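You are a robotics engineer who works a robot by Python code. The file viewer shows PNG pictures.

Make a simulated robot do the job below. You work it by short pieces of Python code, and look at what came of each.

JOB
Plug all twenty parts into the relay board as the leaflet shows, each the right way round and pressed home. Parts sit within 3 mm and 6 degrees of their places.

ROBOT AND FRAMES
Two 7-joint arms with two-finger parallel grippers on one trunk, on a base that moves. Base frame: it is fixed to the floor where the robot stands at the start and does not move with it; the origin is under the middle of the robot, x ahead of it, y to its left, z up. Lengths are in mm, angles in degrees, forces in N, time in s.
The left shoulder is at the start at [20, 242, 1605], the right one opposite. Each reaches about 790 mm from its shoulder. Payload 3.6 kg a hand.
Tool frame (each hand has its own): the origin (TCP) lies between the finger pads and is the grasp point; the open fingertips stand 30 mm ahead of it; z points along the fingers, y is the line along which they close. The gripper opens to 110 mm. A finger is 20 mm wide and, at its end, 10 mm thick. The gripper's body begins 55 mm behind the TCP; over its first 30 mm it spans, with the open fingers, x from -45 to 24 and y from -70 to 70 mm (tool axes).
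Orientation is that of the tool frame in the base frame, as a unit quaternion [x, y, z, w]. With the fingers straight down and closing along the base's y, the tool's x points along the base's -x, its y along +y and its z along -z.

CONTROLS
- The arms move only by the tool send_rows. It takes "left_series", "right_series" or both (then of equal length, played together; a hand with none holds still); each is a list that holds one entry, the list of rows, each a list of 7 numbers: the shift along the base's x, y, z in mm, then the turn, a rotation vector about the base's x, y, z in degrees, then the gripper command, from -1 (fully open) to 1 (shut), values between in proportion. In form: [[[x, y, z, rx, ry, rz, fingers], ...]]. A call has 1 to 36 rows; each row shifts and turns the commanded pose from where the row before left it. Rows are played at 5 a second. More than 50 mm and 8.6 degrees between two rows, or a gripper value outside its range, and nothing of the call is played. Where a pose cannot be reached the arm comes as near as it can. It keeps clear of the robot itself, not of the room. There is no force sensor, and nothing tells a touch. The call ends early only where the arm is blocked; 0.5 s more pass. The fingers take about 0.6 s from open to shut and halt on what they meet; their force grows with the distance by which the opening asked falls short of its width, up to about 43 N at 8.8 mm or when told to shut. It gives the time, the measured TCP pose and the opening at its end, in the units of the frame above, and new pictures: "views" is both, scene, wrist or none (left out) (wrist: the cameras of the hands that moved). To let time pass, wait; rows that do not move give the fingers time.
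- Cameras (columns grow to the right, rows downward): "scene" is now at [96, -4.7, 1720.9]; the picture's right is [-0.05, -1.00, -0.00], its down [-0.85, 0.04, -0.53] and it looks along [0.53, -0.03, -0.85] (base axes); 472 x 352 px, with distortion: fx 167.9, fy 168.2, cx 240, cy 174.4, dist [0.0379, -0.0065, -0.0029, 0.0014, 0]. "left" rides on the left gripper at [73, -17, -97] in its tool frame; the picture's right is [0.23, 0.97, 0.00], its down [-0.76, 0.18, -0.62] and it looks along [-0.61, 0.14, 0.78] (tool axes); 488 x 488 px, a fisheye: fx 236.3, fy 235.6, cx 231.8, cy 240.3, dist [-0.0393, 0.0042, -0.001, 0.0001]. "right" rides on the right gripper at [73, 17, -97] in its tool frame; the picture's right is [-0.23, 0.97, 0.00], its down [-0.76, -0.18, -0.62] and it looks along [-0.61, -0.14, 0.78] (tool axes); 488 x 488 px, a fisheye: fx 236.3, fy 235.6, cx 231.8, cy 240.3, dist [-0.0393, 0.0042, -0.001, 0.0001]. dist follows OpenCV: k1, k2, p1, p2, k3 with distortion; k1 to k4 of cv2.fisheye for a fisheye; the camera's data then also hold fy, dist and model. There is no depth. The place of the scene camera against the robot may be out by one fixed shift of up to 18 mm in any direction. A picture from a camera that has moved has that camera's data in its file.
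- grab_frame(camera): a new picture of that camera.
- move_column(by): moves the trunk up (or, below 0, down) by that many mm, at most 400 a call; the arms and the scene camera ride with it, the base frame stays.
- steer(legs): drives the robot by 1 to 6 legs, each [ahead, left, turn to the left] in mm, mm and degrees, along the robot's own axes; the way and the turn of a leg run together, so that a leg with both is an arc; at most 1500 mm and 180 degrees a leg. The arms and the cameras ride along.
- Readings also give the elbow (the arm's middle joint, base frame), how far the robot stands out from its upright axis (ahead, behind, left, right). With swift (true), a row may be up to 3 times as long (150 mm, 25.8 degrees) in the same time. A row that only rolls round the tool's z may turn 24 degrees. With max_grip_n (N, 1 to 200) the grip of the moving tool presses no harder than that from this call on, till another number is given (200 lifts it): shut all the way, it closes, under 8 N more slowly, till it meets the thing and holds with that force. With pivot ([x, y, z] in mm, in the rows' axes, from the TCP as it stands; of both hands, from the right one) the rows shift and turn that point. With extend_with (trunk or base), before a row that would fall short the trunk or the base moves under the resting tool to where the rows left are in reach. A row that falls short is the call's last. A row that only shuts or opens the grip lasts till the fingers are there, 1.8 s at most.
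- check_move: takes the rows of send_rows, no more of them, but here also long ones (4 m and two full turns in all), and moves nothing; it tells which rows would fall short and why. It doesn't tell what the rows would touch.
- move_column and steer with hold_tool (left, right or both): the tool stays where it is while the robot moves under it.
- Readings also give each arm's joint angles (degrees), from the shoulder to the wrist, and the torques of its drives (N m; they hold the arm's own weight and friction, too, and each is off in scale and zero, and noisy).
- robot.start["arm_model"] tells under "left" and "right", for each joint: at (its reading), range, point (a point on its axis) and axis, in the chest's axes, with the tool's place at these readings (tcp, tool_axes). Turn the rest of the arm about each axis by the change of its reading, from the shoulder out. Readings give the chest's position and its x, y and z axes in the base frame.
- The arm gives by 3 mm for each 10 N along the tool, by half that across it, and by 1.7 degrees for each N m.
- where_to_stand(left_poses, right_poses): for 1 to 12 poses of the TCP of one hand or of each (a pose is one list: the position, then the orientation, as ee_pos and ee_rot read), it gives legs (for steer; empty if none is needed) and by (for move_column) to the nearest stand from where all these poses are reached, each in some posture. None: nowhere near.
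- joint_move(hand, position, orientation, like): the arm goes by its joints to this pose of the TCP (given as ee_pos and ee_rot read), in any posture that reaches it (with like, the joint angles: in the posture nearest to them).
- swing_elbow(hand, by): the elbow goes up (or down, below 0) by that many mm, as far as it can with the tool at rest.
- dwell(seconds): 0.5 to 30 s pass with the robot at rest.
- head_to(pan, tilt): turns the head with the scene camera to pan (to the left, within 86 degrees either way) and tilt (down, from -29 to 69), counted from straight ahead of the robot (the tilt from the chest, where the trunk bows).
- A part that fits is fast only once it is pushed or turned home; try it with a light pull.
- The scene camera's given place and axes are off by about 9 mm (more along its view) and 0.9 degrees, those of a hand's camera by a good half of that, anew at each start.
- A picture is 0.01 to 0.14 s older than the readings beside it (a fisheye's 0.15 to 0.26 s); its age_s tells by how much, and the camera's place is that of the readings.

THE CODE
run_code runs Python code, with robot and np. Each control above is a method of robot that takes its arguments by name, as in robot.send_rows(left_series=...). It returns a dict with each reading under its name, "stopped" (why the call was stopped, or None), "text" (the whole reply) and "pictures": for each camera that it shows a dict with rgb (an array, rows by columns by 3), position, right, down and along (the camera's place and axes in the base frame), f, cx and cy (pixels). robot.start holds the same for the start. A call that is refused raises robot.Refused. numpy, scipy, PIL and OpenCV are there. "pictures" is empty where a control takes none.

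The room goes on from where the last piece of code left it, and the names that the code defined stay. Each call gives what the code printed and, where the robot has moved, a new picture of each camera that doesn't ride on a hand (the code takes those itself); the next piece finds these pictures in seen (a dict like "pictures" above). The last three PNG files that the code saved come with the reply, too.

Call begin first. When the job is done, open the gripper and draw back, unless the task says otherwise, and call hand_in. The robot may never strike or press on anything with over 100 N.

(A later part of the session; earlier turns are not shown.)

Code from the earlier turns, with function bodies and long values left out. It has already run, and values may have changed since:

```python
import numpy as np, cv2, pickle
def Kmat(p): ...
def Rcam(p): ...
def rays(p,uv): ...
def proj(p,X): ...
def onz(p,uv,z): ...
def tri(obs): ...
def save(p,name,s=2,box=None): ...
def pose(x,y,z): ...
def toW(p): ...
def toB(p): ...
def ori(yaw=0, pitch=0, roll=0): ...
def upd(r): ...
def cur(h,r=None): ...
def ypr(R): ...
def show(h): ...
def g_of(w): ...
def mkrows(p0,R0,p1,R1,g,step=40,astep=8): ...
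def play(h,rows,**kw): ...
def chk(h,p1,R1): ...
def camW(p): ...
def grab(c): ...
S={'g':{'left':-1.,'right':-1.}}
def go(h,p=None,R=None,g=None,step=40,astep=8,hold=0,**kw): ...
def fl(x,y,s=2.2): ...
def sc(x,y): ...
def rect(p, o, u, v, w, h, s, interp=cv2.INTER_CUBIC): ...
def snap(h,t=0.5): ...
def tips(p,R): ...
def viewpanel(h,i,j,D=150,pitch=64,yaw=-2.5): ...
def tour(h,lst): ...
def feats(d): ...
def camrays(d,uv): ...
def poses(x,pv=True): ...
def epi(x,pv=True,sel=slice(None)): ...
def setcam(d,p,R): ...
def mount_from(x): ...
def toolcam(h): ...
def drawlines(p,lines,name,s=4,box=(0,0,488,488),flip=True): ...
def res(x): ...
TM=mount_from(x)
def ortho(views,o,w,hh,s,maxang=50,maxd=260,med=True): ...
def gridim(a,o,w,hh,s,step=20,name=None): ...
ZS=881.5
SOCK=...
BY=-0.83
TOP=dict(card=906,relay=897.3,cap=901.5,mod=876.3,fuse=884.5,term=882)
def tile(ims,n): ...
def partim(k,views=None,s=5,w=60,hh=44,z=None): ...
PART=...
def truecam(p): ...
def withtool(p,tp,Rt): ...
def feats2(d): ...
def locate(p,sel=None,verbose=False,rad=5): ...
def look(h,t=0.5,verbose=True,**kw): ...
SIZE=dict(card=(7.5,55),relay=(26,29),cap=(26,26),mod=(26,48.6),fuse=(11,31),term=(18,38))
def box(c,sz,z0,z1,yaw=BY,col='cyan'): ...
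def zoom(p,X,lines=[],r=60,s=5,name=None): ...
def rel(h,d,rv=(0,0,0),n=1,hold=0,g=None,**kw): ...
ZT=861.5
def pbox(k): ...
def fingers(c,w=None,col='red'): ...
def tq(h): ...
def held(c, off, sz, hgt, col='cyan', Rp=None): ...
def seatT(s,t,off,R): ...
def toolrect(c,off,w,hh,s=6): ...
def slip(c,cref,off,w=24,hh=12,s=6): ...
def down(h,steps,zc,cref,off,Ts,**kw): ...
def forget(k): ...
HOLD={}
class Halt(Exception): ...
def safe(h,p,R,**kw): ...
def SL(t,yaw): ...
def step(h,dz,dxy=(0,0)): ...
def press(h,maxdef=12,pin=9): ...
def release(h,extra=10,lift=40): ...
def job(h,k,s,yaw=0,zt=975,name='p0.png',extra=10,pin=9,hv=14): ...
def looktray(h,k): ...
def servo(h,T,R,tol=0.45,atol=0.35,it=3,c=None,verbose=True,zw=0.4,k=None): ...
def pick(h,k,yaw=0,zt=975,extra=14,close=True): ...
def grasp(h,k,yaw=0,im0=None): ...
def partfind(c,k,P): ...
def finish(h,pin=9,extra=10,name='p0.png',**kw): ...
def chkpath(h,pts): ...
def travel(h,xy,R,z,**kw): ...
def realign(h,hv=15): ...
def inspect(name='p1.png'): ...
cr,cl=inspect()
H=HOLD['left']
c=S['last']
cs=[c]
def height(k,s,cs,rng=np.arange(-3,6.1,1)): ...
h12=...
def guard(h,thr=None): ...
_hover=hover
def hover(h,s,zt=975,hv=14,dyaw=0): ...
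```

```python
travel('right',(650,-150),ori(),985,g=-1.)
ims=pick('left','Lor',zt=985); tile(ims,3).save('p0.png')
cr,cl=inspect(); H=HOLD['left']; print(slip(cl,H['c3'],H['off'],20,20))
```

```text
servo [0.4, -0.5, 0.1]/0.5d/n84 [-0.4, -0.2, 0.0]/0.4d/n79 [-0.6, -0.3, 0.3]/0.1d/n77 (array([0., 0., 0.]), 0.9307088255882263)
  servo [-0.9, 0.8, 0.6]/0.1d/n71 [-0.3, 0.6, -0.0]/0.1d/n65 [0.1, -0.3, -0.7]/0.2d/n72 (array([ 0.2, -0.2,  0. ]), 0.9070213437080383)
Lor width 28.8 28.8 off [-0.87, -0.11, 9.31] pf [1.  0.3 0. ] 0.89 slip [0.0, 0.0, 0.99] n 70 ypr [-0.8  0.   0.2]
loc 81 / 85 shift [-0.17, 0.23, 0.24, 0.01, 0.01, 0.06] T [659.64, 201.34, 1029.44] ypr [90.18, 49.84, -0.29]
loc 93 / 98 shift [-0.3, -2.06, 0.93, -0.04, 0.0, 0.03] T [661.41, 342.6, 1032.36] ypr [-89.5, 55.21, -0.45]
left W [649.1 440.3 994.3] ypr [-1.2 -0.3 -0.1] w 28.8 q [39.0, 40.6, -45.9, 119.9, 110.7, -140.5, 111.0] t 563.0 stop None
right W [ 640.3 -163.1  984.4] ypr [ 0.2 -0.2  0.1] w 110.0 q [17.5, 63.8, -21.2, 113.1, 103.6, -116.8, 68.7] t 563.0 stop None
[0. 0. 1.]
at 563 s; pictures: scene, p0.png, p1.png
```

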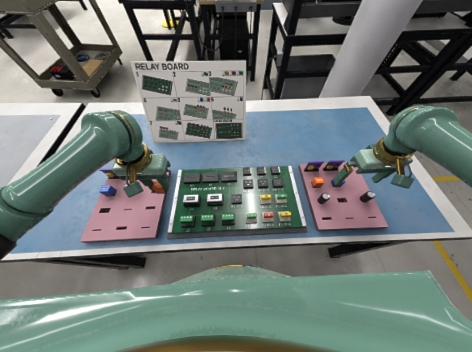

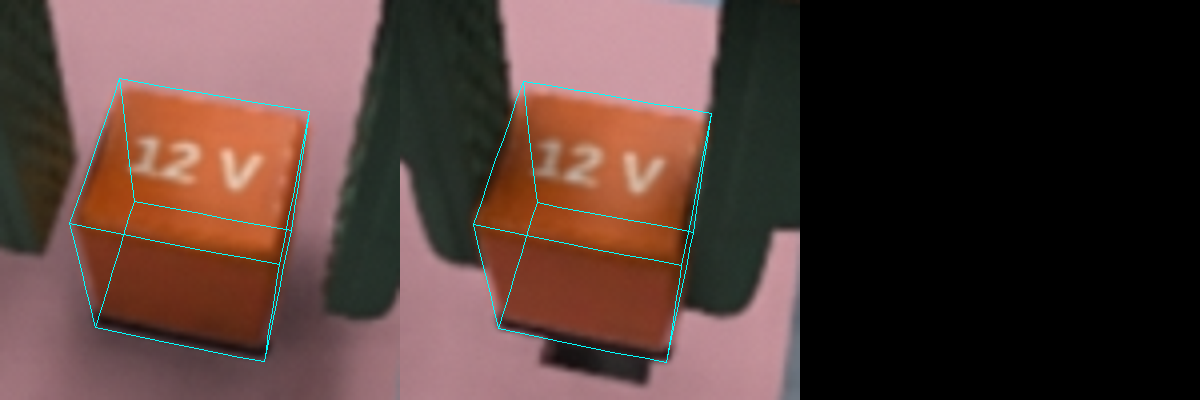

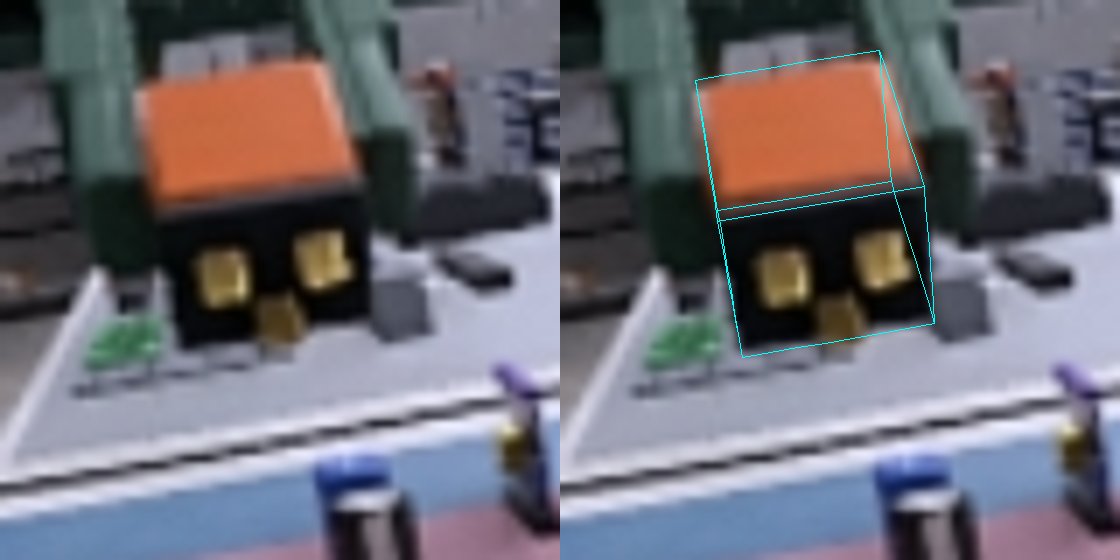

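```python
HOLD['left']['off']=np.array([-0.5,0,8.8])
c=hover('left','K1',zt=990,hv=15); finish('left',pin=10)
```

```text
servo [-0.2, -0.7, -0.5]/0.2d/n114 [0.1, -0.4, -0.7]/0.2d/n112 [0.7, -0.2, -0.3]/0.2d/n116 [0.4, -0.1, 0.2]/0.2d/n116 
  hover slip [0.17, 0.0, 0.91]
  cmd 7.0 at [0.3, -0.3, 8.2] ypr [-0.7  0.2 -0.1] slip [0.0, 0.0, 0.99] tq [12.7  5.1]  125
  cmd 3.0 at [0.2, -0.1, 5.2] ypr [-0.7  0.3  0.3] slip [0.0, 0.0, 0.99] tq [10.5  4.3]  128
  cmd 0.0 at [0.3, 0.0, 4.3] ypr [-0.7  0.2  0.1] slip [0.0, 0.0, 0.99] tq [10.3  3. ]  123
  cmd -3.0 at [0.2, 0.2, 1.9] ypr [-0.7  0.3  0.1] slip [0.0, 0.0, 0.99] tq [9.3 2.9]  133
  cmd -6.0 at [0.2, 0.2, -0.5] ypr [-0.7  0.3  0. ] slip [0.0, 0.0, 0.99] tq [8.5 2.5]  128
  cmd -8.5 at [0.3, 0.2, -0.6] ypr [-0.8  0.3  0. ] slip [0.0, 0.0, 0.99] tq [6.3 0.8]  124
  cmd 0.9 at [0.3, 0.1, -0.6] ypr [-0.7  0.2  0.1] slip [0.0, 0.0, 0.99] tq [14.8  7.9]  131
at 582 s; pictures: scene, p0.png
```

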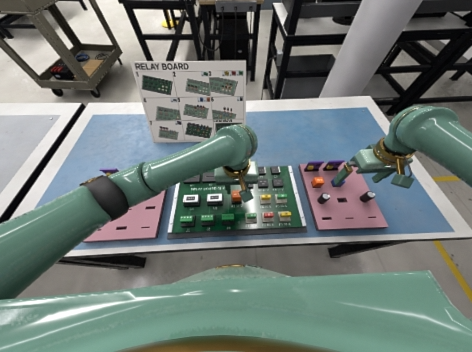

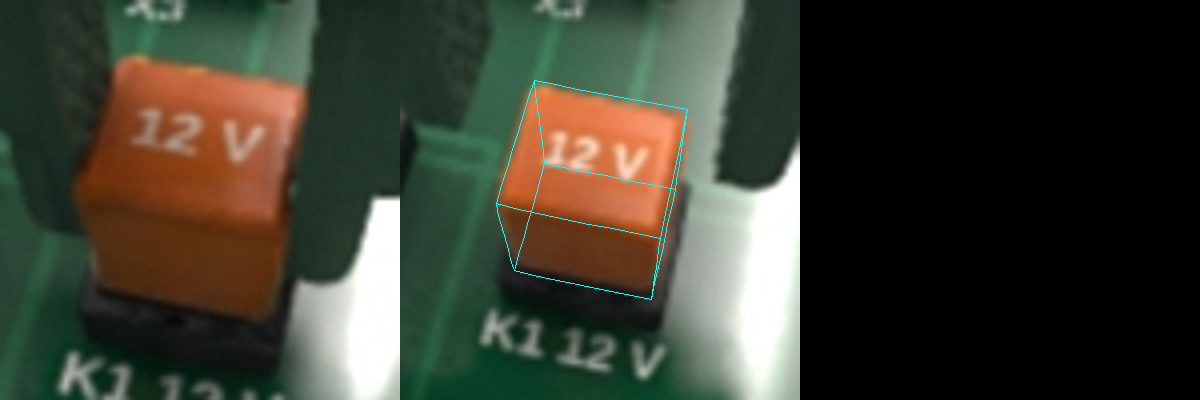

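```python
job('left','Lblue','K2',zt=990,pin=10,hv=15); show('left')
```

```text
servo [0.4, 0.9, 2.0]/0.2d/n-97 [0.3, -0.1, -0.0]/0.3d/n15 (array([-0.2,  0. ,  0. ]), 0.9727667570114136)
  servo [0.3, 0.5, -0.2]/0.3d/n-95 (array([0.2, 0. , 0. ]), 0.9455670714378357)
Lblue width 28.8 28.8 off [-0.71, -0.54, 8.06] pf [-0.2  0.   0. ] 0.95 slip [0.0, 0.0, 0.99] n 5 ypr [-1.1 -0.2 -0.1]
  servo [-0.4, 0.6, -0.2]/0.4d/n169 [-0.8, -0.2, -0.7]/0.3d/n177 [-1.0, -0.1, -0.1]/0.1d/n188 [0.2, 0.1, -0.0]/0.2d/n171 
  hover slip [0.0, 0.0, 0.98]
  cmd 7.0 at [-0.1, -0.1, 8.1] ypr [-0.9  0.   0.1] slip [0.0, 0.0, 1.0] tq [15.7  5.3]  172
  cmd 3.0 at [-0.1, -0.0, 6.0] ypr [-0.9  0.1  0.1] slip [0.0, 0.0, 1.0] tq [13.8  4.4]  182
  cmd 0.0 at [-0.1, -0.1, 5.0] ypr [-1.   0.1  0.2] slip [0.0, 0.0, 1.0] tq [11.9  3.4]  184
  cmd -3.0 at [-0.2, -0.1, 4.0] ypr [-0.9  0.2  0.2] slip [0.0, 0.0, 1.0] tq [10.   2.5]  184
  cmd -6.0 at [-0.2, -0.3, -0.0] ypr [-0.9  0.2  0.4] slip [0.0, 0.0, 0.99] tq [11.2  3.7]  187
  cmd -8.5 at [-0.2, -0.0, -0.1] ypr [-1.   0.1  0.1] slip [0.0, 0.0, 0.99] tq [9.5 2.3]  188
  cmd 1.4 at [-0.0, 0.1, -0.1] ypr [-0.9 -0.   0. ] slip [0.0, 0.0, 0.99] tq [20.7  8.1]  196
left W [692.9 163.6 966.4] ypr [-0.9  0.2  0.2] w 38.8 q [54.2, -5.3, -64.9, 76.6, 90.0, -129.2, 113.0] t 616.5 stop None
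at 617 s; pictures: scene, p0.png
```

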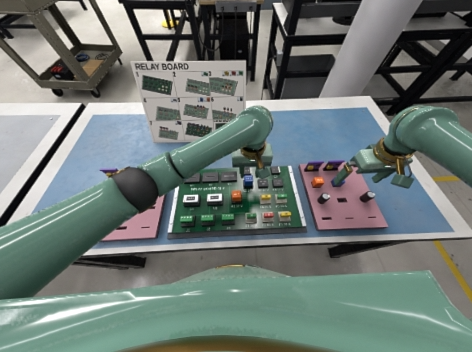

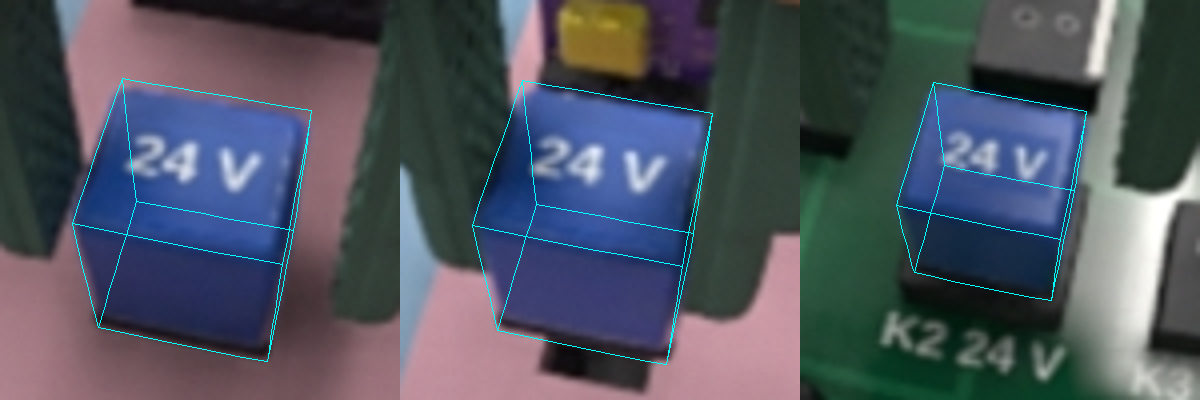

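```python
travel('left',(693,540),ori(BY),990)
if job('right','Rblue','K3',zt=990,pin=10,hv=15):
    job('right','Ror','K4',zt=990,pin=10,hv=15,name='p1.png'); show('right')
```

```text
elbow down right [17.6, 63.8, -20.0] -> [13.1, 55.1, -9.6] 1125.9
  servo [0.7, 0.5, 1.8]/0.3d/n25 [-0.0, -0.5, 1.2]/0.2d/n25 (array([0.2, 0. , 0. ]), 0.9235113263130188)
  servo [-0.2, -0.4, -0.4]/0.2d/n32 (array([-0.2,  0. ,  0. ]), 0.9501491785049438)
Rblue width 28.6 28.6 off [-0.04, 0.05, 8.28] pf [0.  0.2 0. ] 0.93 slip [0.83, 0.17, 0.93] n 23 ypr [-1.   0.2 -0. ]
  servo [-0.3, -0.4, -0.5]/0.2d/n283 [-0.3, -0.4, -0.6]/0.2d/n277 [-0.3, -0.4, -0.6]/0.2d/n284 [-0.4, 0.6, 0.1]/0.5d/n263 [0.0, 0.6, -0.5]/0.3d/n267 
  hover slip [0.0, 0.0, 0.83]
  cmd 7.0 at [0.3, 0.1, 8.3] ypr [-0.7 -0.2  0.1] slip [0.0, 0.0, 0.98] tq [10.9  3.6]  283
  cmd 3.0 at [0.1, 0.3, 6.9] ypr [-0.7  0.  -0. ] slip [0.0, 0.0, 0.97] tq [8.9 3.1]  264
  cmd 0.0 at [0.2, 0.3, 5.6] ypr [-0.7 -0.  -0.1] slip [0.0, 0.0, 0.97] tq [8.3 2.3]  299
  cmd -3.0 at [0.2, 0.1, 1.8] ypr [-0.7 -0.1  0.2] slip [0.0, 0.0, 0.97] tq [8.9 2.2]  271
  cmd -6.0 at [0.1, 0.1, 1.1] ypr [-0.7  0.   0. ] slip [0.0, 0.0, 0.97] tq [7.4 1.3]  277
  cmd -9.0 at [0.1, 0.2, 1.1] ypr [-0.7  0.  -0.1] slip [0.0, 0.0, 0.97] tq [6.4 0.5]  262
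  cmd -12.0 at [0.0, 0.3, 1.1] ypr [-0.7  0.1 -0.1] slip [0.0, 0.0, 0.97] tq [ 3.5 -1.2]  257
HALT stuck
loc 276 / 284 shift [-0.61, -0.6, 1.23, 0.02, -0.01, -0.06] T [693.89, 110.98, 926.67] ypr [-0.66, 0.12, -0.09]
at 648 s; pictures: scene, p0.png
```

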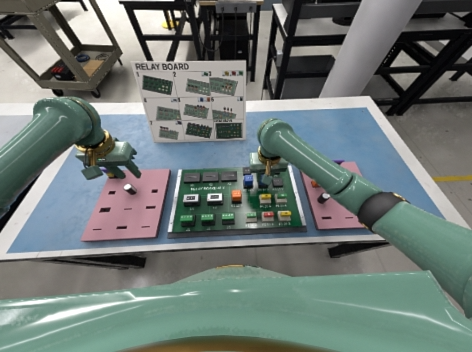

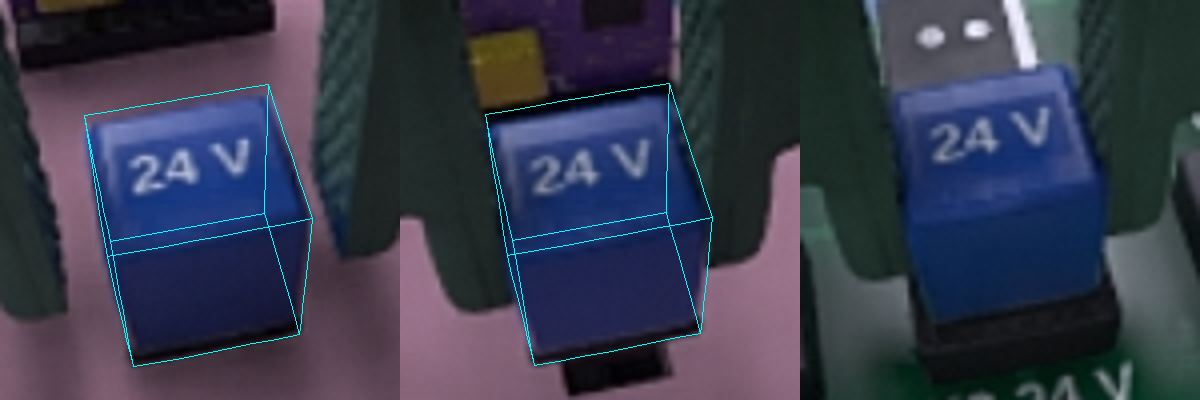

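```python
H=HOLD['right']; H['c']=look('right',verbose=False); im=release('right')
cs=[S['last']]; rel('right',(60,-40,10),n=3); cs.append(look('right')); rel('right',(20,80,0),n=3); cs.append(look('right'))
print(height('Rblue','K3',cs)); print(height('Lblue','K2',cs[1:]))
tile([zoom(c,[*SOCK['K3'],900],box(SOCK['K3'],SIZE['relay'],ZS,ZS+35.8),r=50,s=4) for c in cs],3).save('p0.png')
_grasp=grasp
def grasp(h,k,yaw=0,im0=None):
    ims=_grasp(h,k,yaw,im0); H=HOLD[h]; sl=slip(H['c3'],H['c1'],H['off'],*SL(H['t'],yaw))
    if sl[0]>0.3:
        v=H['off']-TM[h][1]; dz=sl[0]/(-v[0]/v[2]); H['off']=H['off']+[0,0,dz]; print('  slid down',round(dz,2))
    return ims
```

```text
cmd 2.6 at [0.3, 0.2, 1.2] ypr [-0.7 -0.2  0. ] slip [0.0, 0.0, 0.97] tq [15.   5.9]  270
loc 204 / 212 shift [0.31, 0.3, -0.01, 0.03, -0.0, -0.0] T [754.24, 70.83, 976.06] ypr [-0.68, -0.14, -0.03]
loc 251 / 252 shift [-0.25, -0.26, 0.24, -0.0, 0.01, -0.08] T [773.99, 151.53, 975.64] ypr [-0.66, -0.26, -0.02]
    K3 [0.5 0.3 0. ] 0.91 [-0.54, 0.08]
    K3 [0.2 0.5 0. ] 0.97 [-0.14, -0.18]
    K3 [0.3 0.2 0. ] 0.96 [-0.02, 0.32]
[0.2 0.4 0.5]
    K2 [-0.5 -0.3  0. ] 0.93 [-0.14, -0.52]
    K2 [-0.3 -0.5  0. ] 0.89 [-0.02, -0.01]
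[-0.4 -0.5  0.2]
at 657 s; pictures: scene, p0.png
```

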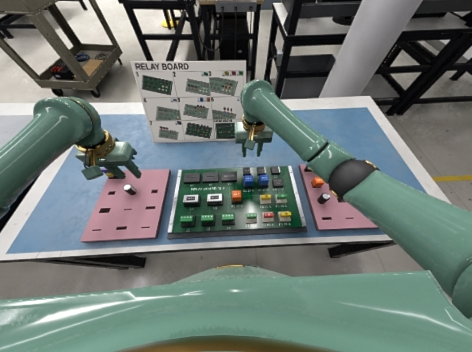

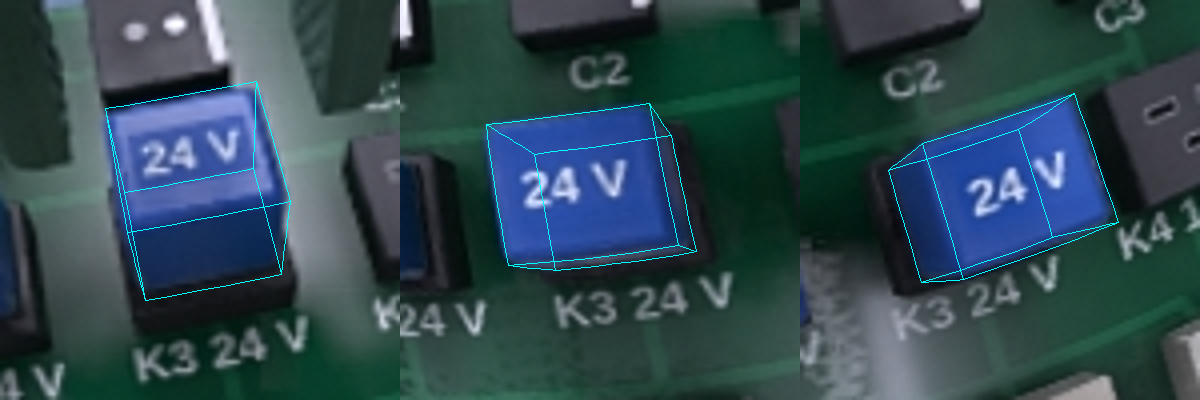

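```python
job('right','Ror','K4',zt=990,pin=10,hv=15); show('right')
```

```text
servo [0.1, 1.0, -0.5]/0.2d/n57 [0.0, 0.9, -0.7]/0.2d/n54 [-0.9, -0.0, 0.4]/0.3d/n54 (array([-0.2,  0. ,  0. ]), 0.9284563660621643)
  servo [0.1, -0.6, 0.4]/0.3d/n35 [0.0, -0.5, 0.3]/0.3d/n36 (array([-0.2,  0. ,  0. ]), 0.953828752040863)
Ror width 29.1 29.1 off [0.18, 0.0, 8.03] pf [0.3 0.  0. ] 0.94 slip [0.0, 0.0, 0.98] n 28 ypr [-1.  -0.3  0.1]
  servo [-0.5, 0.4, -0.4]/0.2d/n213 [-0.5, 0.5, -0.5]/0.2d/n215 [0.4, -0.7, -0.0]/0.3d/n212 [-0.1, -0.6, 0.7]/0.3d/n230 [-0.6, 0.3, 0.2]/0.2d/n222 
  hover slip [0.0, 0.0, 0.91]
  cmd 7.0 at [0.4, -0.2, 8.2] ypr [-0.9 -0.3  0.1] slip [0.0, 0.0, 0.99] tq [11.8  3.8]  222
  cmd 3.0 at [0.2, -0.1, 5.9] ypr [-0.9 -0.1  0.1] slip [0.0, 0.0, 0.98] tq [9.8 3.4]  208
  cmd 0.0 at [0.2, 0.0, 5.1] ypr [-0.9 -0.1  0. ] slip [0.0, 0.0, 0.99] tq [9.3 2.5]  211
  cmd -3.0 at [0.2, 0.2, 3.9] ypr [-0.9 -0.   0. ] slip [0.0, 0.0, 0.98] tq [6.8 1.8]  186
  cmd -6.0 at [0.1, 0.2, -0.1] ypr [-0.9  0.   0. ] slip [0.0, 0.0, 0.98] tq [7.8 2.1]  217
  cmd -8.5 at [0.1, 0.2, -0.1] ypr [-0.9 -0.   0. ] slip [0.0, 0.0, 0.98] tq [6.1 0.6]  213
  cmd 1.4 at [0.4, 0.1, -0.1] ypr [-0.9 -0.3  0.1] slip [0.0, 0.0, 0.98] tq [14.6  5. ]  221
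right W [693.6  55.2 965.3] ypr [-0.9 -0.2  0.1] w 38.5 q [40.9, 31.0, -47.2, 106.1, 100.7, -136.6, 103.6] t 689.2 stop None
at 689 s; pictures: scene, p0.png
```

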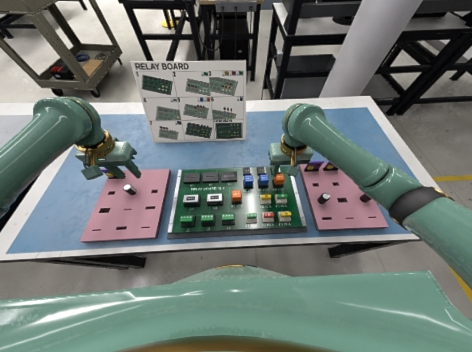

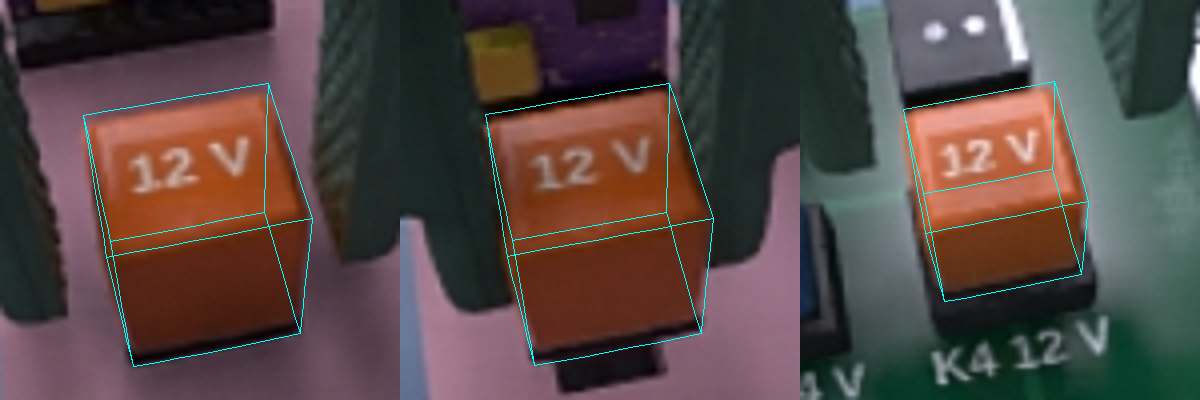

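```python
ims=pick('right','Rcap1',zt=995); c=hover('right','C2',zt=1000,hv=16); H=HOLD['right']
ims.append(zoom(c,c['T']+[0,0,-25],held(c,H['off'],SIZE['cap'],40)+box(SOCK['C2'],(31,31),865.3,ZS,col='yellow'),r=50,s=4)); tile(ims,3).save('p0.png'); show('right')
```

```text
servo [-0.5, -1.8, -0.4]/0.5d/n38 [0.1, 0.3, -0.1]/0.1d/n38 (array([0. , 0.5, 0. ]), 0.7629133462905884)
  servo [0.5, 0.5, -0.2]/0.2d/n19 [0.7, 0.6, -0.3]/0.2d/n24 [0.7, 0.5, 0.2]/0.4d/n20 (array([-0.3,  0.3,  0. ]), 0.7152978181838989)
Rcap1 width 25.2 25.2 off [-0.81, 0.08, 7.72] pf [-0.5  0.7  0. ] 0.66 slip [0.0, 0.0, 0.94] n 18 ypr [-0.9  0.3  0.1]
  servo [0.9, 0.0, 1.0]/0.2d/n239 [-0.2, -0.3, -0.3]/0.2d/n217 
  hover slip [0.17, -0.17, 0.82]
right W [749.1 110.3 945.6] ypr [-1.   0.2 -0.1] w 25.2 q [45.4, 16.8, -47.4, 86.9, 89.0, -131.7, 94.2] t 707.5 stop None
at 707 s; pictures: scene, p0.png
```

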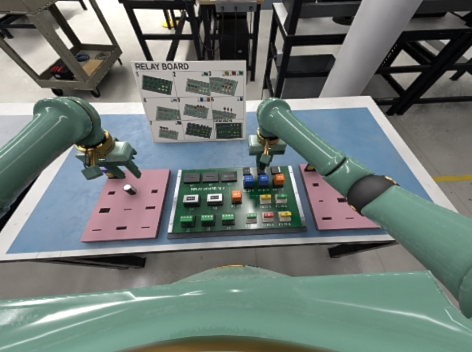

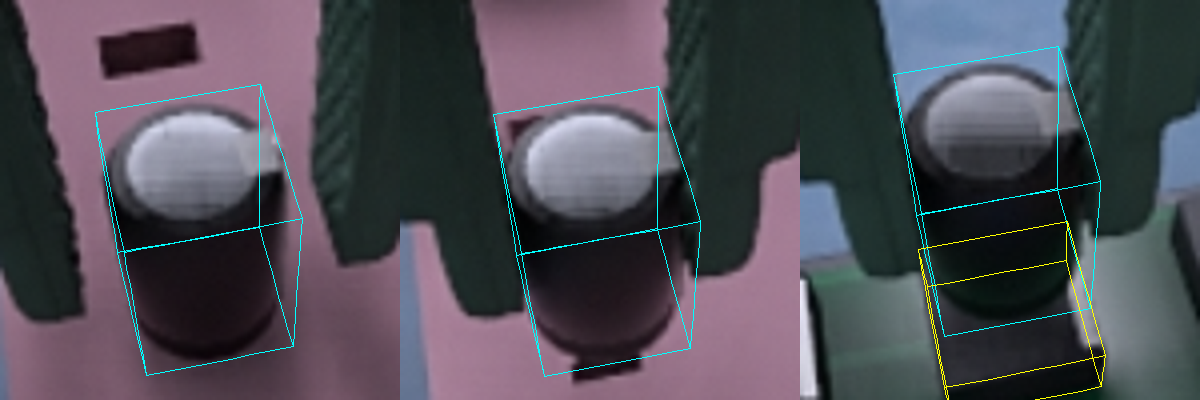

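```python
step('right',-3); finish('right',pin=10)
```

```text
cmd 13.3 at [0.6, 0.5, 13.8] ypr [-1.   0.2 -0.1] slip [0.0, 0.0, 0.99] tq [14.5  5. ]  239
  cmd 7.0 at [0.8, 0.1, 7.9] ypr [-1.   0.2 -0.1] slip [-0.17, 0.17, 0.94] tq [14.3  4.7]  208
  cmd 3.0 at [1.7, 0.0, 4.1] ypr [-1.  0. -0.] slip [-2.5, -0.17, 0.85] tq [13.6  4.3]  221
HALT stuck
loc 208 / 222 shift [0.36, -0.18, 0.6, -0.01, -0.0, -0.04] T [750.72, 109.95, 933.27] ypr [-1.03, 0.03, -0.02]
at 712 s; pictures: scene, p0.png
```

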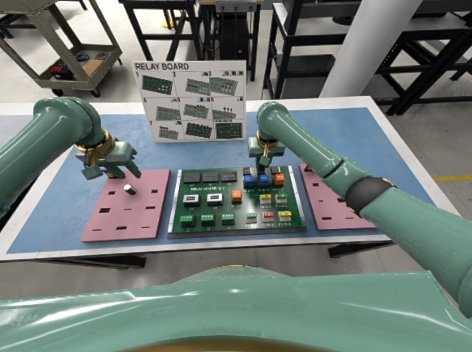

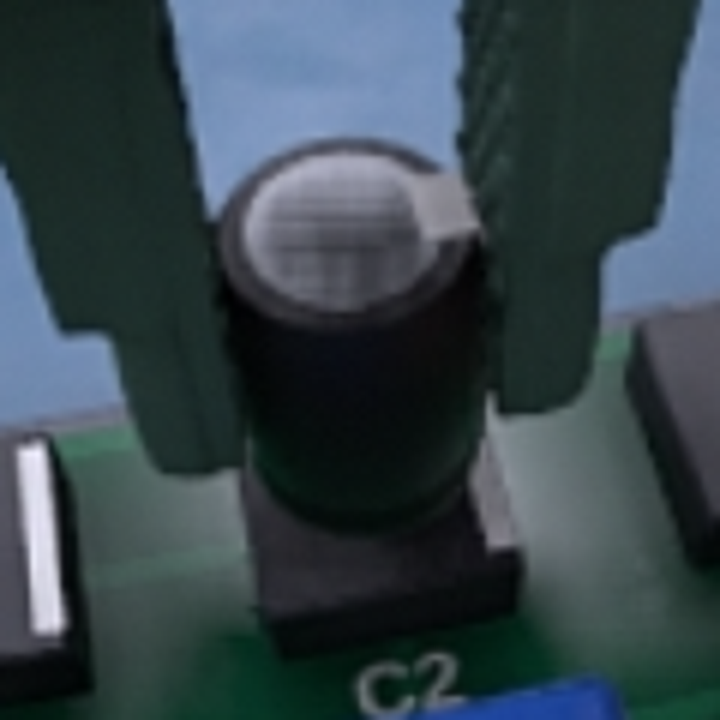

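```python
def circ(C,r,col,Rr=None):
    a=np.linspace(0,2*np.pi,25); q=np.c_[r*np.cos(a),r*np.sin(a),0*a]
    return (np.array(C)+(Rr.apply(q) if Rr is not None else q),col)
H=HOLD['right']; c=S['last']; show('right')
def capov(c,off): 
    return [circ(c['T']+c['R'].apply(off),13,'cyan'),circ(c['T']+c['R'].apply(off),10,'cyan'),circ(c['T']+c['R'].apply(off+[0,0,40]),13,'cyan')]+box(SOCK['C2'],(31,31),865.3,ZS,col='yellow')[1:2]
def bright(c,g=0.55): 
    q=dict(c); q['rgb']=(255*(c['rgb']/255.)**g).astype(np.uint8); return q
tile([zoom(bright(cc),cc['T']+[0,0,-27],capov(cc,H['off']),r=48,s=6) for cc in (H['cref'],c)],2).save('p0.png')
```

```text
right W [750.4 110.5 933.4] ypr [-1.   0.1 -0.1] w 25.3 q [44.6, 16.2, -47.3, 84.9, 86.1, -129.0, 91.2] t 711.7 stop None
at 712 s; pictures: p0.png
```

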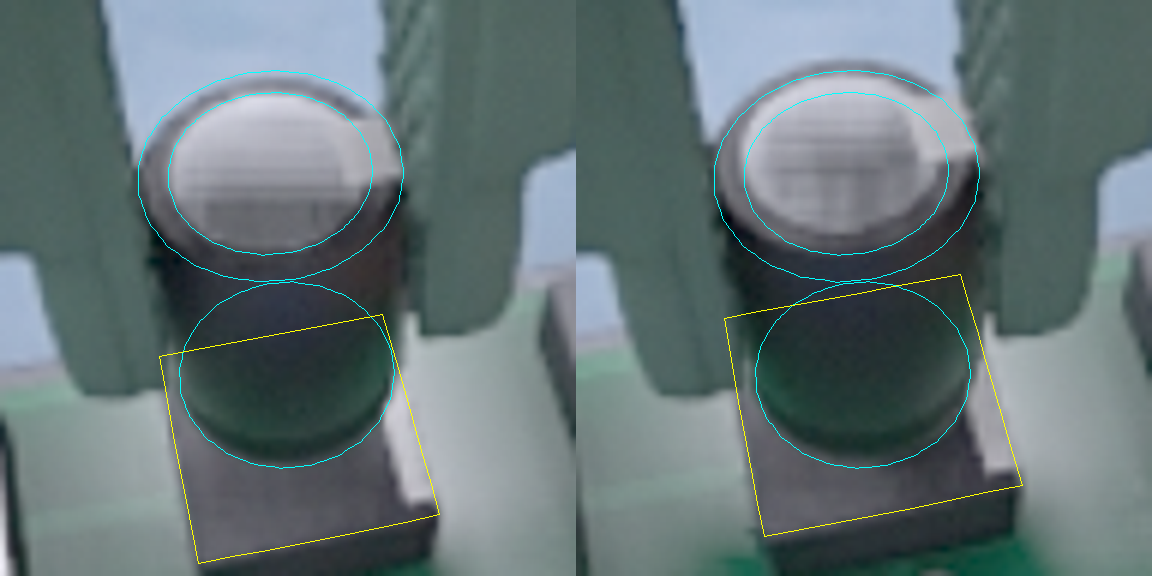

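```python
def capshift(c):
    H=HOLD[c['cam']]; out=[]
    for o,w,hh in [(H['off'],16,24),(H['off']+[13,0,40],14,8)]:
        out.append(slip(c,H['cref'],o,w,hh).round(2).tolist())
    return out
print(capshift(c))
step('right',0,(-1.5,0)); c2=S['last']; print(capshift(c2))
step('right',-2); c3=S['last']; print(capshift(c3))
tile([zoom(bright(cc),cc['T']+[0,0,-27],capov(cc,H['off']),r=48,s=6) for cc in (c2,c3)],2).save('p0.png')
```

```text
[[-2.5, -0.17, 0.85], [-0.83, 0.5, 0.79]]
  cmd 3.0 at [1.2, 0.1, 4.2] ypr [-0.9  0.4 -0. ] slip [-2.5, -0.17, 0.88] tq [12.2  4.5]  219
[[-2.5, -0.17, 0.88], [-1.0, 0.83, 0.78]]
  cmd 1.0 at [1.4, 0.2, 3.3] ypr [-1.   0.3 -0. ] slip [-2.5, -0.17, 0.87] tq [9.7 3.3]  219
[[-2.33, -0.17, 0.88], [-1.0, 1.17, 0.71]]
at 714 s; pictures: scene, p0.png
```

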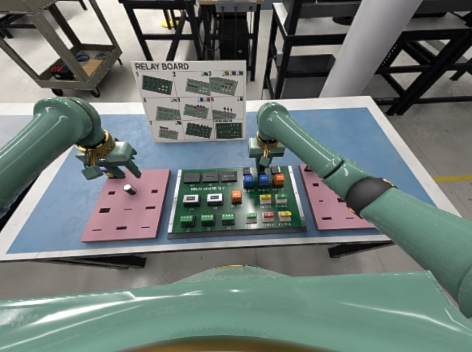

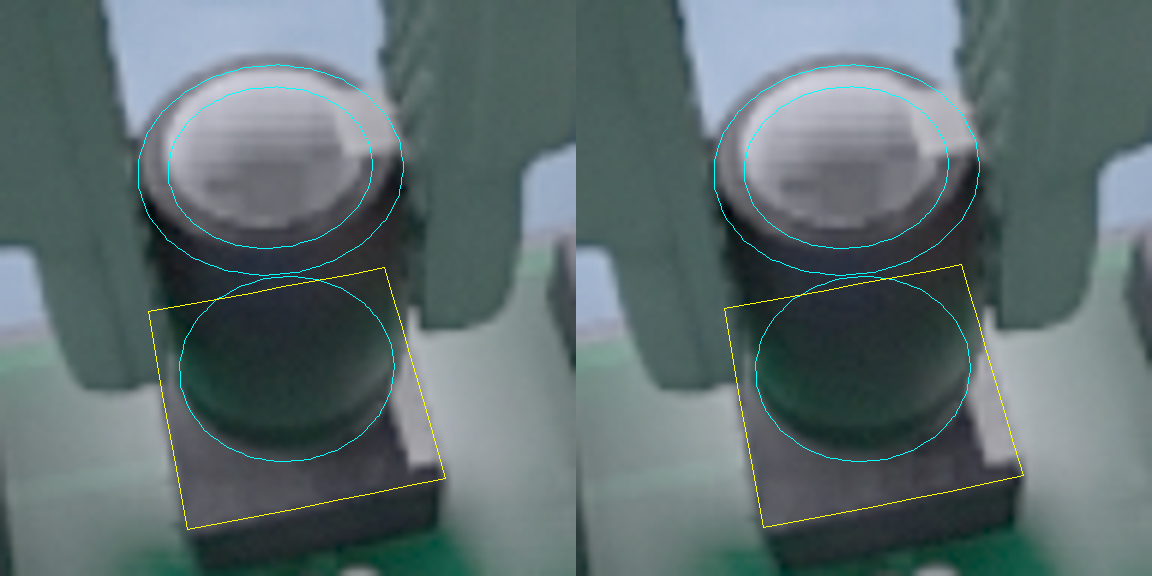

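```python
for i in range(4):
    d,sl=step('right',-2); print(capshift(S['last']))
    if abs(sl[0]+2.5)>1.2: break
c3=S['last']; zoom(bright(c3),c3['T']+[0,0,-27],capov(c3,H['off']),r=48,s=6,name='p0.png')
```

```text
cmd -1.0 at [1.4, 0.2, 3.3] ypr [-1.   0.3 -0. ] slip [-2.5, -0.17, 0.88] tq [9.5 3.1]  238
[[-2.5, -0.17, 0.88], [-0.83, 0.67, 0.71]]
  cmd -3.0 at [1.1, 0.2, 1.9] ypr [-1.1  0.6 -0. ] slip [-2.5, -0.17, 0.88] tq [7.8 2.6]  209
[[-2.33, -0.17, 0.88], [-0.83, 0.67, 0.7]]
  cmd -5.0 at [1.3, 0.2, 0.5] ypr [-1.1  0.4 -0. ] slip [-2.5, -0.17, 0.88] tq [8.2 2.5]  210
[[-2.33, -0.17, 0.88], [-0.67, 0.33, 0.76]]
  cmd -7.0 at [1.1, 0.2, -2.0] ypr [-1.2  0.5 -0.1] slip [-2.5, -0.17, 0.87] tq [8.7 3.3]  193
[[-2.33, -0.17, 0.88], [-0.67, 0.33, 0.81]]
at 718 s; pictures: scene, p0.png
```

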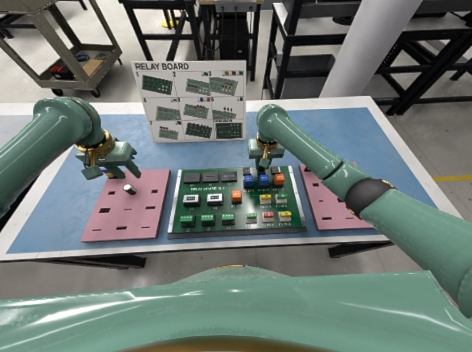

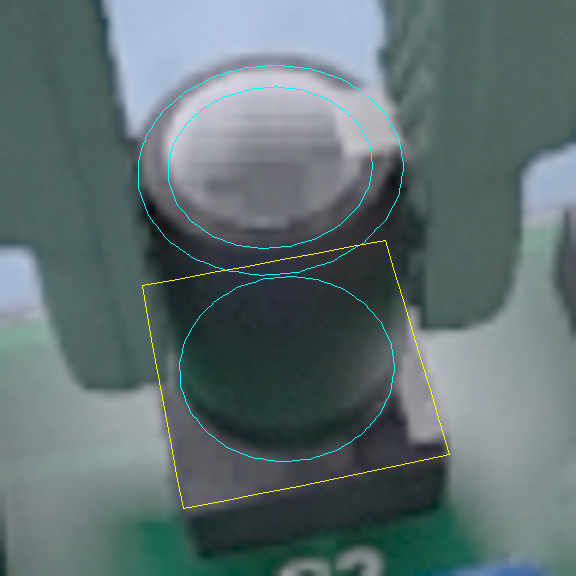

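```python
last=d[2]
for i in range(4):
    d,sl=step('right',-2)
    if last-d[2]<0.25 and d[2]-(H['zc']-H['Ts'][2])>7.5: break
    last=d[2]
im=release('right')
cs=[S['last']]; rel('right',(50,-45,10),n=3); cs.append(look('right')); rel('right',(20,90,0),n=3); cs.append(look('right'))
print(height('Rcap1','C2',cs))
def capw(s): return [circ([*SOCK[s],ZS+40],13,'cyan'),circ([*SOCK[s],ZS+40],10,'cyan'),circ([*SOCK[s],ZS],13,'cyan')]
tile([zoom(bright(c,.7),[*SOCK['C2'],902],capw('C2'),r=40,s=5) for c in cs],3).save('p0.png')
```

```text
cmd -9.0 at [1.0, 0.1, -3.1] ypr [-1.1  0.7 -0. ] slip [-2.5, -0.17, 0.88] tq [7.4 2.5]  213
  cmd -11.0 at [1.1, 0.0, -3.2] ypr [-1.1  0.5  0.1] slip [-2.33, -0.17, 0.88] tq [6.6 1.2]  209
  cmd -1.7 at [1.0, -0.0, -3.2] ypr [-1.2  0.6  0.2] slip [-2.33, -0.17, 0.88] tq [13.4  5.4]  198
loc 71 / 73 shift [-0.34, 0.41, -0.07, 0.01, 0.01, -0.02] T [797.86, 66.05, 975.75] ypr [-0.73, 0.01, -0.09]
loc 96 / 102 shift [0.03, -0.12, 0.45, 0.01, 0.01, -0.07] T [819.11, 157.04, 973.8] ypr [-0.69, -0.06, -0.19]
    C2 [0.5 0.3 0. ] 0.75 [-0.58, 0.08]
    C2 [0.3 0.3 0. ] 0.83 [-0.22, -0.21]
    C2 [0.3 0.2 0. ] 0.86 [-0.09, 0.38]
[0.3 0.3 0.3]
at 727 s; pictures: scene, p0.png
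```

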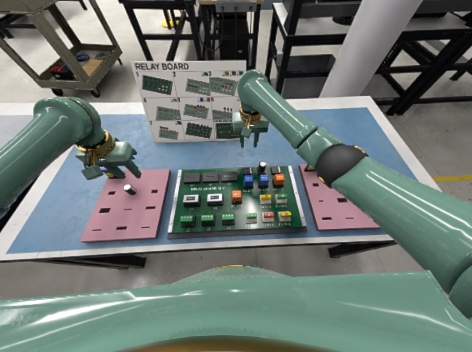

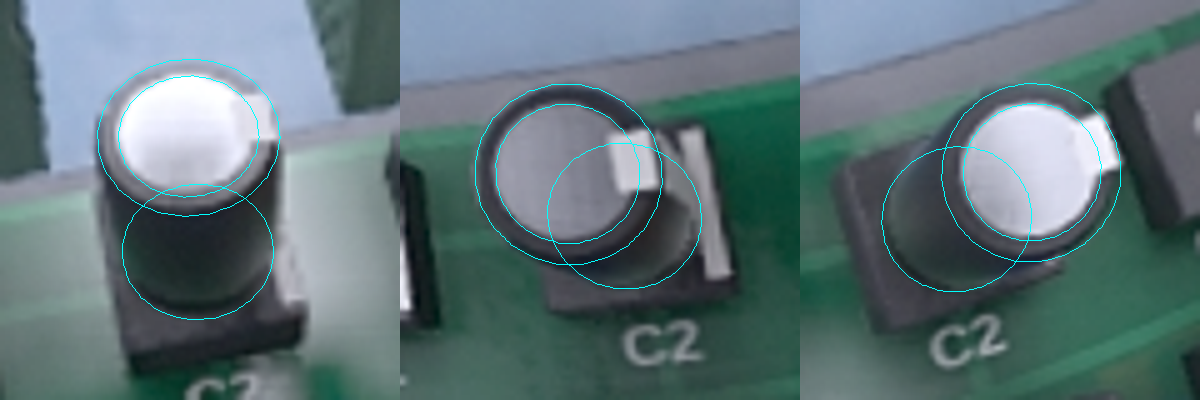

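```python
h13=r'''
def press(h,maxdef=11,pin=9):
    H=HOLD[h]; zs=H['Ts'][2]; v=H['off']-TM[h][1]; slope=-v[0]/v[2]
    def st(dz,dxy=(0,0)):
        d,sl=step(h,dz,dxy); up=-sl[0]/slope if (abs(sl[0])>0.45 and sl[2]>0.5) else 0
        return d,sl,d[2]+up
    d,sl,z=st(zs+pin+2-H['zc'])
    if np.linalg.norm(d[:2])>0.7: d,sl,z=st(0,tuple(-0.7*d[:2]))
    d,sl,z=st(-5); d,sl,z=st(-4)
    last=z; seated=0
    for i in range(12):
        df=d[2]-(H['zc']-zs)
        if z<1.3 and df>6.5 and seated>=1: return True
        if df>maxdef or (z>pin-1.5 and df>8) or abs(sl[0])>3.6 or abs(sl[1])>1.2: raise Halt('stuck')
        d,sl,z=st(-3 if z>1.3 else -2.5)
        if z<1.3 and last-z<0.3: seated+=1
        last=z
    raise Halt('no seat')
'''
exec(h13)
job('right','Rcap2','C3',zt=1000,pin=9,hv=15); show('right')
```

```text
elbow down right [-2.5, 69.9, 1.8] -> [1.0, 54.6, 10.6] 1121.4
  servo [-1.2, -0.1, 1.4]/0.1d/n-75 [-1.5, -0.0, 0.4]/0.2d/n-75 [1.0, -0.1, -1.5]/0.2d/n-74 (array([0.5, 0. , 0. ]), 0.7352124452590942)
  servo [-0.2, 0.5, 0.9]/0.2d/n-71 [1.2, 0.4, -0.6]/0.2d/n-71 [0.4, -0.5, -0.2]/0.3d/n-69 (array([0.2, 0. , 0. ]), 0.6864385008811951)
Rcap2 width 25.4 25.4 off [-0.29, 0.21, 7.74] pf [0.5 0.7 0. ] 0.71 slip [0.0, 0.0, 0.97] n 0 ypr [-0.8 -0.  -0.3]
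  servo [0.1, 0.6, -0.1]/0.2d/n167 [-0.2, 0.5, 0.3]/0.2d/n162 [-1.0, 0.1, -0.1]/0.6d/n178 [0.2, -0.1, -0.5]/0.2d/n147 
  hover slip [0.0, 0.0, 0.91]
  cmd 11.0 at [-0.5, 0.4, 9.9] ypr [-0.8  0.2  0.2] slip [0.0, 0.0, 0.99] tq [14.   4.9]  152
  cmd 6.0 at [-0.3, -0.0, 6.6] ypr [-0.8  0.4  0.3] slip [0.0, 0.0, 0.99] tq [11.9  4. ]  160
  cmd 2.0 at [0.1, -0.2, 4.6] ypr [-0.8  0.   0.2] slip [0.0, 0.0, 0.99] tq [11.4  3.2]  158
  cmd -1.0 at [0.1, 0.1, 1.8] ypr [-0.8  0.   0.1] slip [0.0, 0.0, 0.99] tq [11.2  3.2]  151
  cmd -4.0 at [0.1, -0.0, -0.4] ypr [-0.9  0.1  0.1] slip [0.0, 0.0, 0.99] tq [10.7  3. ]  152
  cmd -6.5 at [0.1, 0.1, -0.4] ypr [-0.8  0.1  0.1] slip [0.0, 0.0, 0.99] tq [8.2 1.5]  147
  cmd -9.0 at [0.1, 0.2, -0.4] ypr [-0.8  0.1  0.1] slip [0.0, 0.0, 0.96] tq [6.6 0.6]  146
  cmd 1.1 at [0.1, 0.2, -0.4] ypr [-0.8  0.   0. ] slip [0.0, 0.0, 0.98] tq [15.4  5.3]  158
right W [748.8  54.6 966.2] ypr [-0.8 -0.   0. ] w 36.0 q [44.5, 23.7, -42.5, 92.2, 96.3, -137.5, 94.3] t 765.4 stop None
at 765 s; pictures: scene, p0.png
```

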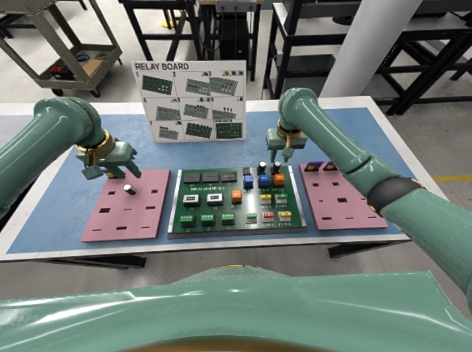

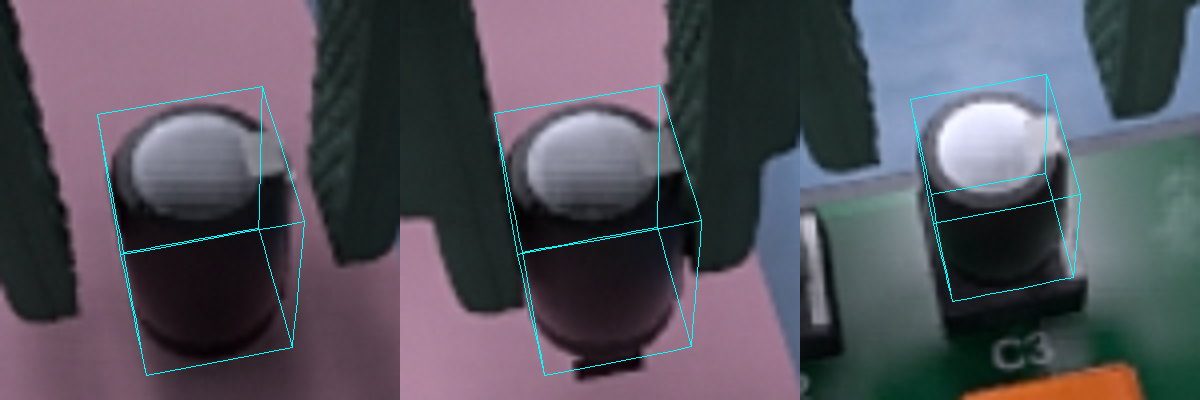

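```python
travel('right',(700,-170),ori(BY),1000)
t=chkpath('left',[([*SOCK['C1'],1000],ori()),([*SOCK['C1'],918],ori())]); print(t)
if 'every row' in t: job('left','Lcap','C1',zt=1000,pin=9,hv=15); show('left')
```

```text
every row is in reach
  servo [0.5, -0.4, 0.6]/0.4d/n-95 [-0.5, -0.9, 1.4]/0.2d/n-93 [0.6, 0.3, -0.4]/0.2d/n-93 (array([-0.2,  0.3,  0. ]), 0.9347557425498962)
  servo [0.5, -0.7, -0.7]/0.2d/n-87 [-0.2, -0.6, 0.0]/0.6d/n-84 [0.4, 0.0, 0.3]/0.1d/n-84 (array([-0.2, -0.2,  0. ]), 0.8424744606018066)
Lcap width 25.6 25.6 off [-0.24, -0.35, 7.38] pf [-0.2 -0.5  0. ] 0.71 slip [0.0, 0.0, 0.99] n 10 ypr [-0.8  0.  -0.1]
  servo [0.5, -0.0, 0.9]/0.2d/n170 [0.2, -0.8, 0.2]/0.3d/n181 [-0.0, -0.5, 0.5]/0.3d/n192 [-0.5, -0.3, 0.1]/0.3d/n184 [-0.1, 0.0, 0.3]/0.1d/n172 
  hover slip [0.17, -0.17, 0.86]
  cmd 11.0 at [0.6, -0.3, 11.1] ypr [-0.8  0.1 -0. ] slip [0.0, 0.0, 1.0] tq [18.3  6. ]  166
  cmd 6.0 at [0.7, -1.5, 7.9] ypr [-0.8  0.1 -0.1] slip [0.0, 0.0, 0.97] tq [16.2  5.1]  167
  cmd 2.0 at [0.4, -1.6, 7.9] ypr [-0.9  0.5 -0. ] slip [0.0, 0.0, 0.98] tq [10.3  2.4]  170
  cmd -1.0 at [0.3, -1.7, 7.9] ypr [-1.   0.5  0. ] slip [0.0, 0.0, 0.98] tq [7.2 0.8]  173
HALT stuck
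loc 174 / 184 shift [-0.28, -0.08, -0.27, -0.03, 0.0, -0.02] T [750.72, 163.14, 936.77] ypr [-0.95, 0.52, 0.02]
left W [749.8 162.9 937.1] ypr [-1.   0.5 -0. ] w 25.1 q [57.2, -11.5, -61.2, 54.4, 77.7, -114.0, 91.4] t 796.9 stop None
at 797 s; pictures: scene, p0.png
```

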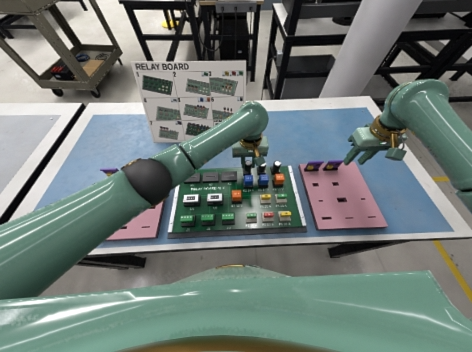

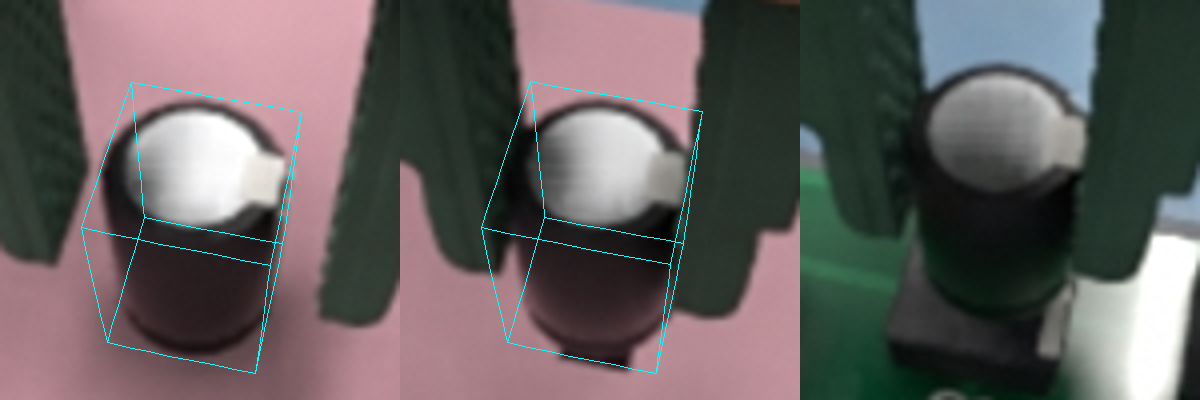

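```python
H=HOLD['left']; d,sl=step('left',12)
cref=H['cref']; c=servo('left',H['Ts']+[0,0,10],H['R'],it=6,tol=0.4); H['zc']=c['T'][2]
print(slip(c,cref,H['off'],16,22))
d,sl=step('left',-2); d,sl=step('left',-2)
c=S['last']; zoom(bright(c),c['T']+[0,0,-27],[circ(c['T']+c['R'].apply(H['off']),10,'cyan'),circ(c['T']+c['R'].apply(H['off']+[0,0,40]),13,'cyan')]+box(SOCK['C1'],(31,31),865.3,ZS,col='yellow')[1:2],r=48,s=6,name='p0.png')
```

```text
cmd 11.0 at [-0.1, -1.1, 11.1] ypr [-0.8  0.1 -0. ] slip [0.0, 0.0, 0.98] tq [18.   6.2]  188
  servo [0.1, 1.2, -0.9]/0.1d/n195 [0.8, 0.2, -0.6]/0.2d/n175 [-0.3, -0.1, -0.0]/0.3d/n176 
[0. 0. 1.]
  cmd 8.0 at [0.1, -0.2, 8.4] ypr [-0.8  0.1  0. ] slip [0.0, 0.0, 0.98] tq [17.6  6.1]  183
  cmd 6.0 at [0.2, 0.3, 6.8] ypr [-0.9  0.1 -0.1] slip [0.0, 0.0, 0.97] tq [17.   5.3]  169
at 804 s; pictures: scene, p0.png
```

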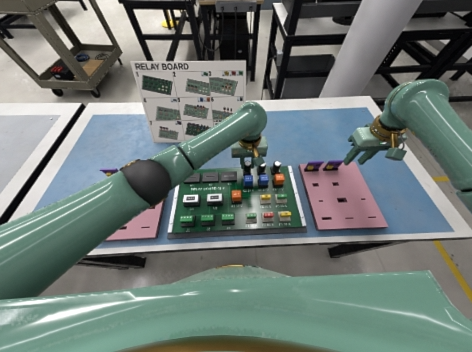

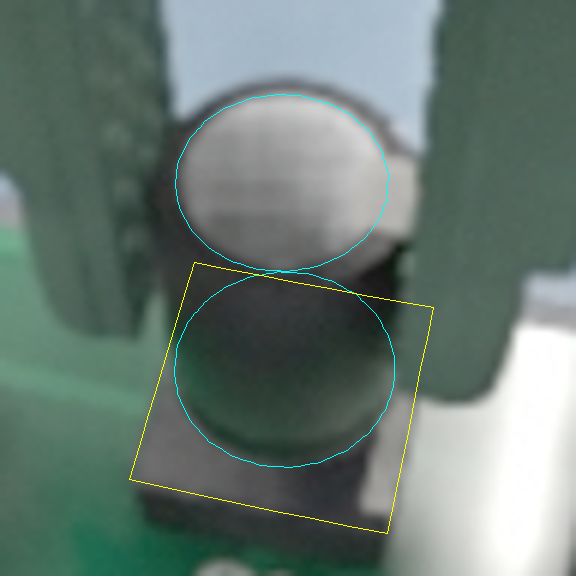

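```python
def drive(h,maxdef=11,tolz=1.3):
    H=HOLD[h]; zs=H['Ts'][2]; v=H['off']-TM[h][1]; slope=-v[0]/v[2]; last=99; seated=0; z=99
    for i in range(12):
        d,sl=step(h,-3 if z>tolz else -2.5); z=d[2]+(-sl[0]/slope if (abs(sl[0])>0.45 and sl[2]>0.5) else 0)
        df=d[2]-(H['zc']-zs)
        if z<tolz and last-z<0.3: seated+=1
        last=z
        if seated>=1 and df>6.5: return True
        if df>maxdef or abs(sl[0])>3.6 or abs(sl[1])>1.2: raise Halt('stuck')
    raise Halt('no seat')
drive('left'); im=release('left'); cs=[S['last']]
rel('left',(30,90,10),n=3); cs.append(look('left')); print(height('Lcap','C1',cs))
tile([zoom(bright(c,.7),[*SOCK['C1'],902],capw('C1'),r=40,s=5) for c in cs],3).save('p0.png')
```

```text
cmd 3.0 at [0.2, 0.2, 5.5] ypr [-0.9  0.  -0. ] slip [0.0, 0.0, 0.98] tq [15.   4.1]  168
  cmd 0.0 at [0.1, 0.1, 4.1] ypr [-0.9  0.2  0. ] slip [0.0, 0.0, 0.98] tq [13.7  3.4]  184
  cmd -3.0 at [0.2, 0.3, 0.8] ypr [-0.9  0.1 -0.1] slip [0.0, 0.0, 0.98] tq [14.8  3.8]  197
  cmd -5.5 at [0.0, 0.2, -0.1] ypr [-0.9  0.2 -0. ] slip [0.0, 0.0, 0.98] tq [12.5  2.6]  180
  cmd -8.0 at [-0.0, 0.1, -0.1] ypr [-0.9  0.3  0.1] slip [0.0, 0.0, 0.98] tq [10.4  1.7]  204
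  cmd 1.4 at [0.1, 0.2, 0.0] ypr [-0.9  0.1 -0. ] slip [0.0, 0.0, 0.98] tq [19.7  6.2]  174
loc 189 / 191 shift [-0.39, 0.81, 0.36, 0.01, 0.0, 0.04] T [780.54, 254.87, 977.31] ypr [-0.89, 0.1, -0.08]
    C1 [ 0.2 -0.3  0. ] 0.89 [-0.47, -0.1]
    C1 [0.2 0.  0. ] 0.9 [-0.26, 0.47]
[ 0.4 -0.3 -0.5]
at 814 s; pictures: scene, p0.png
```

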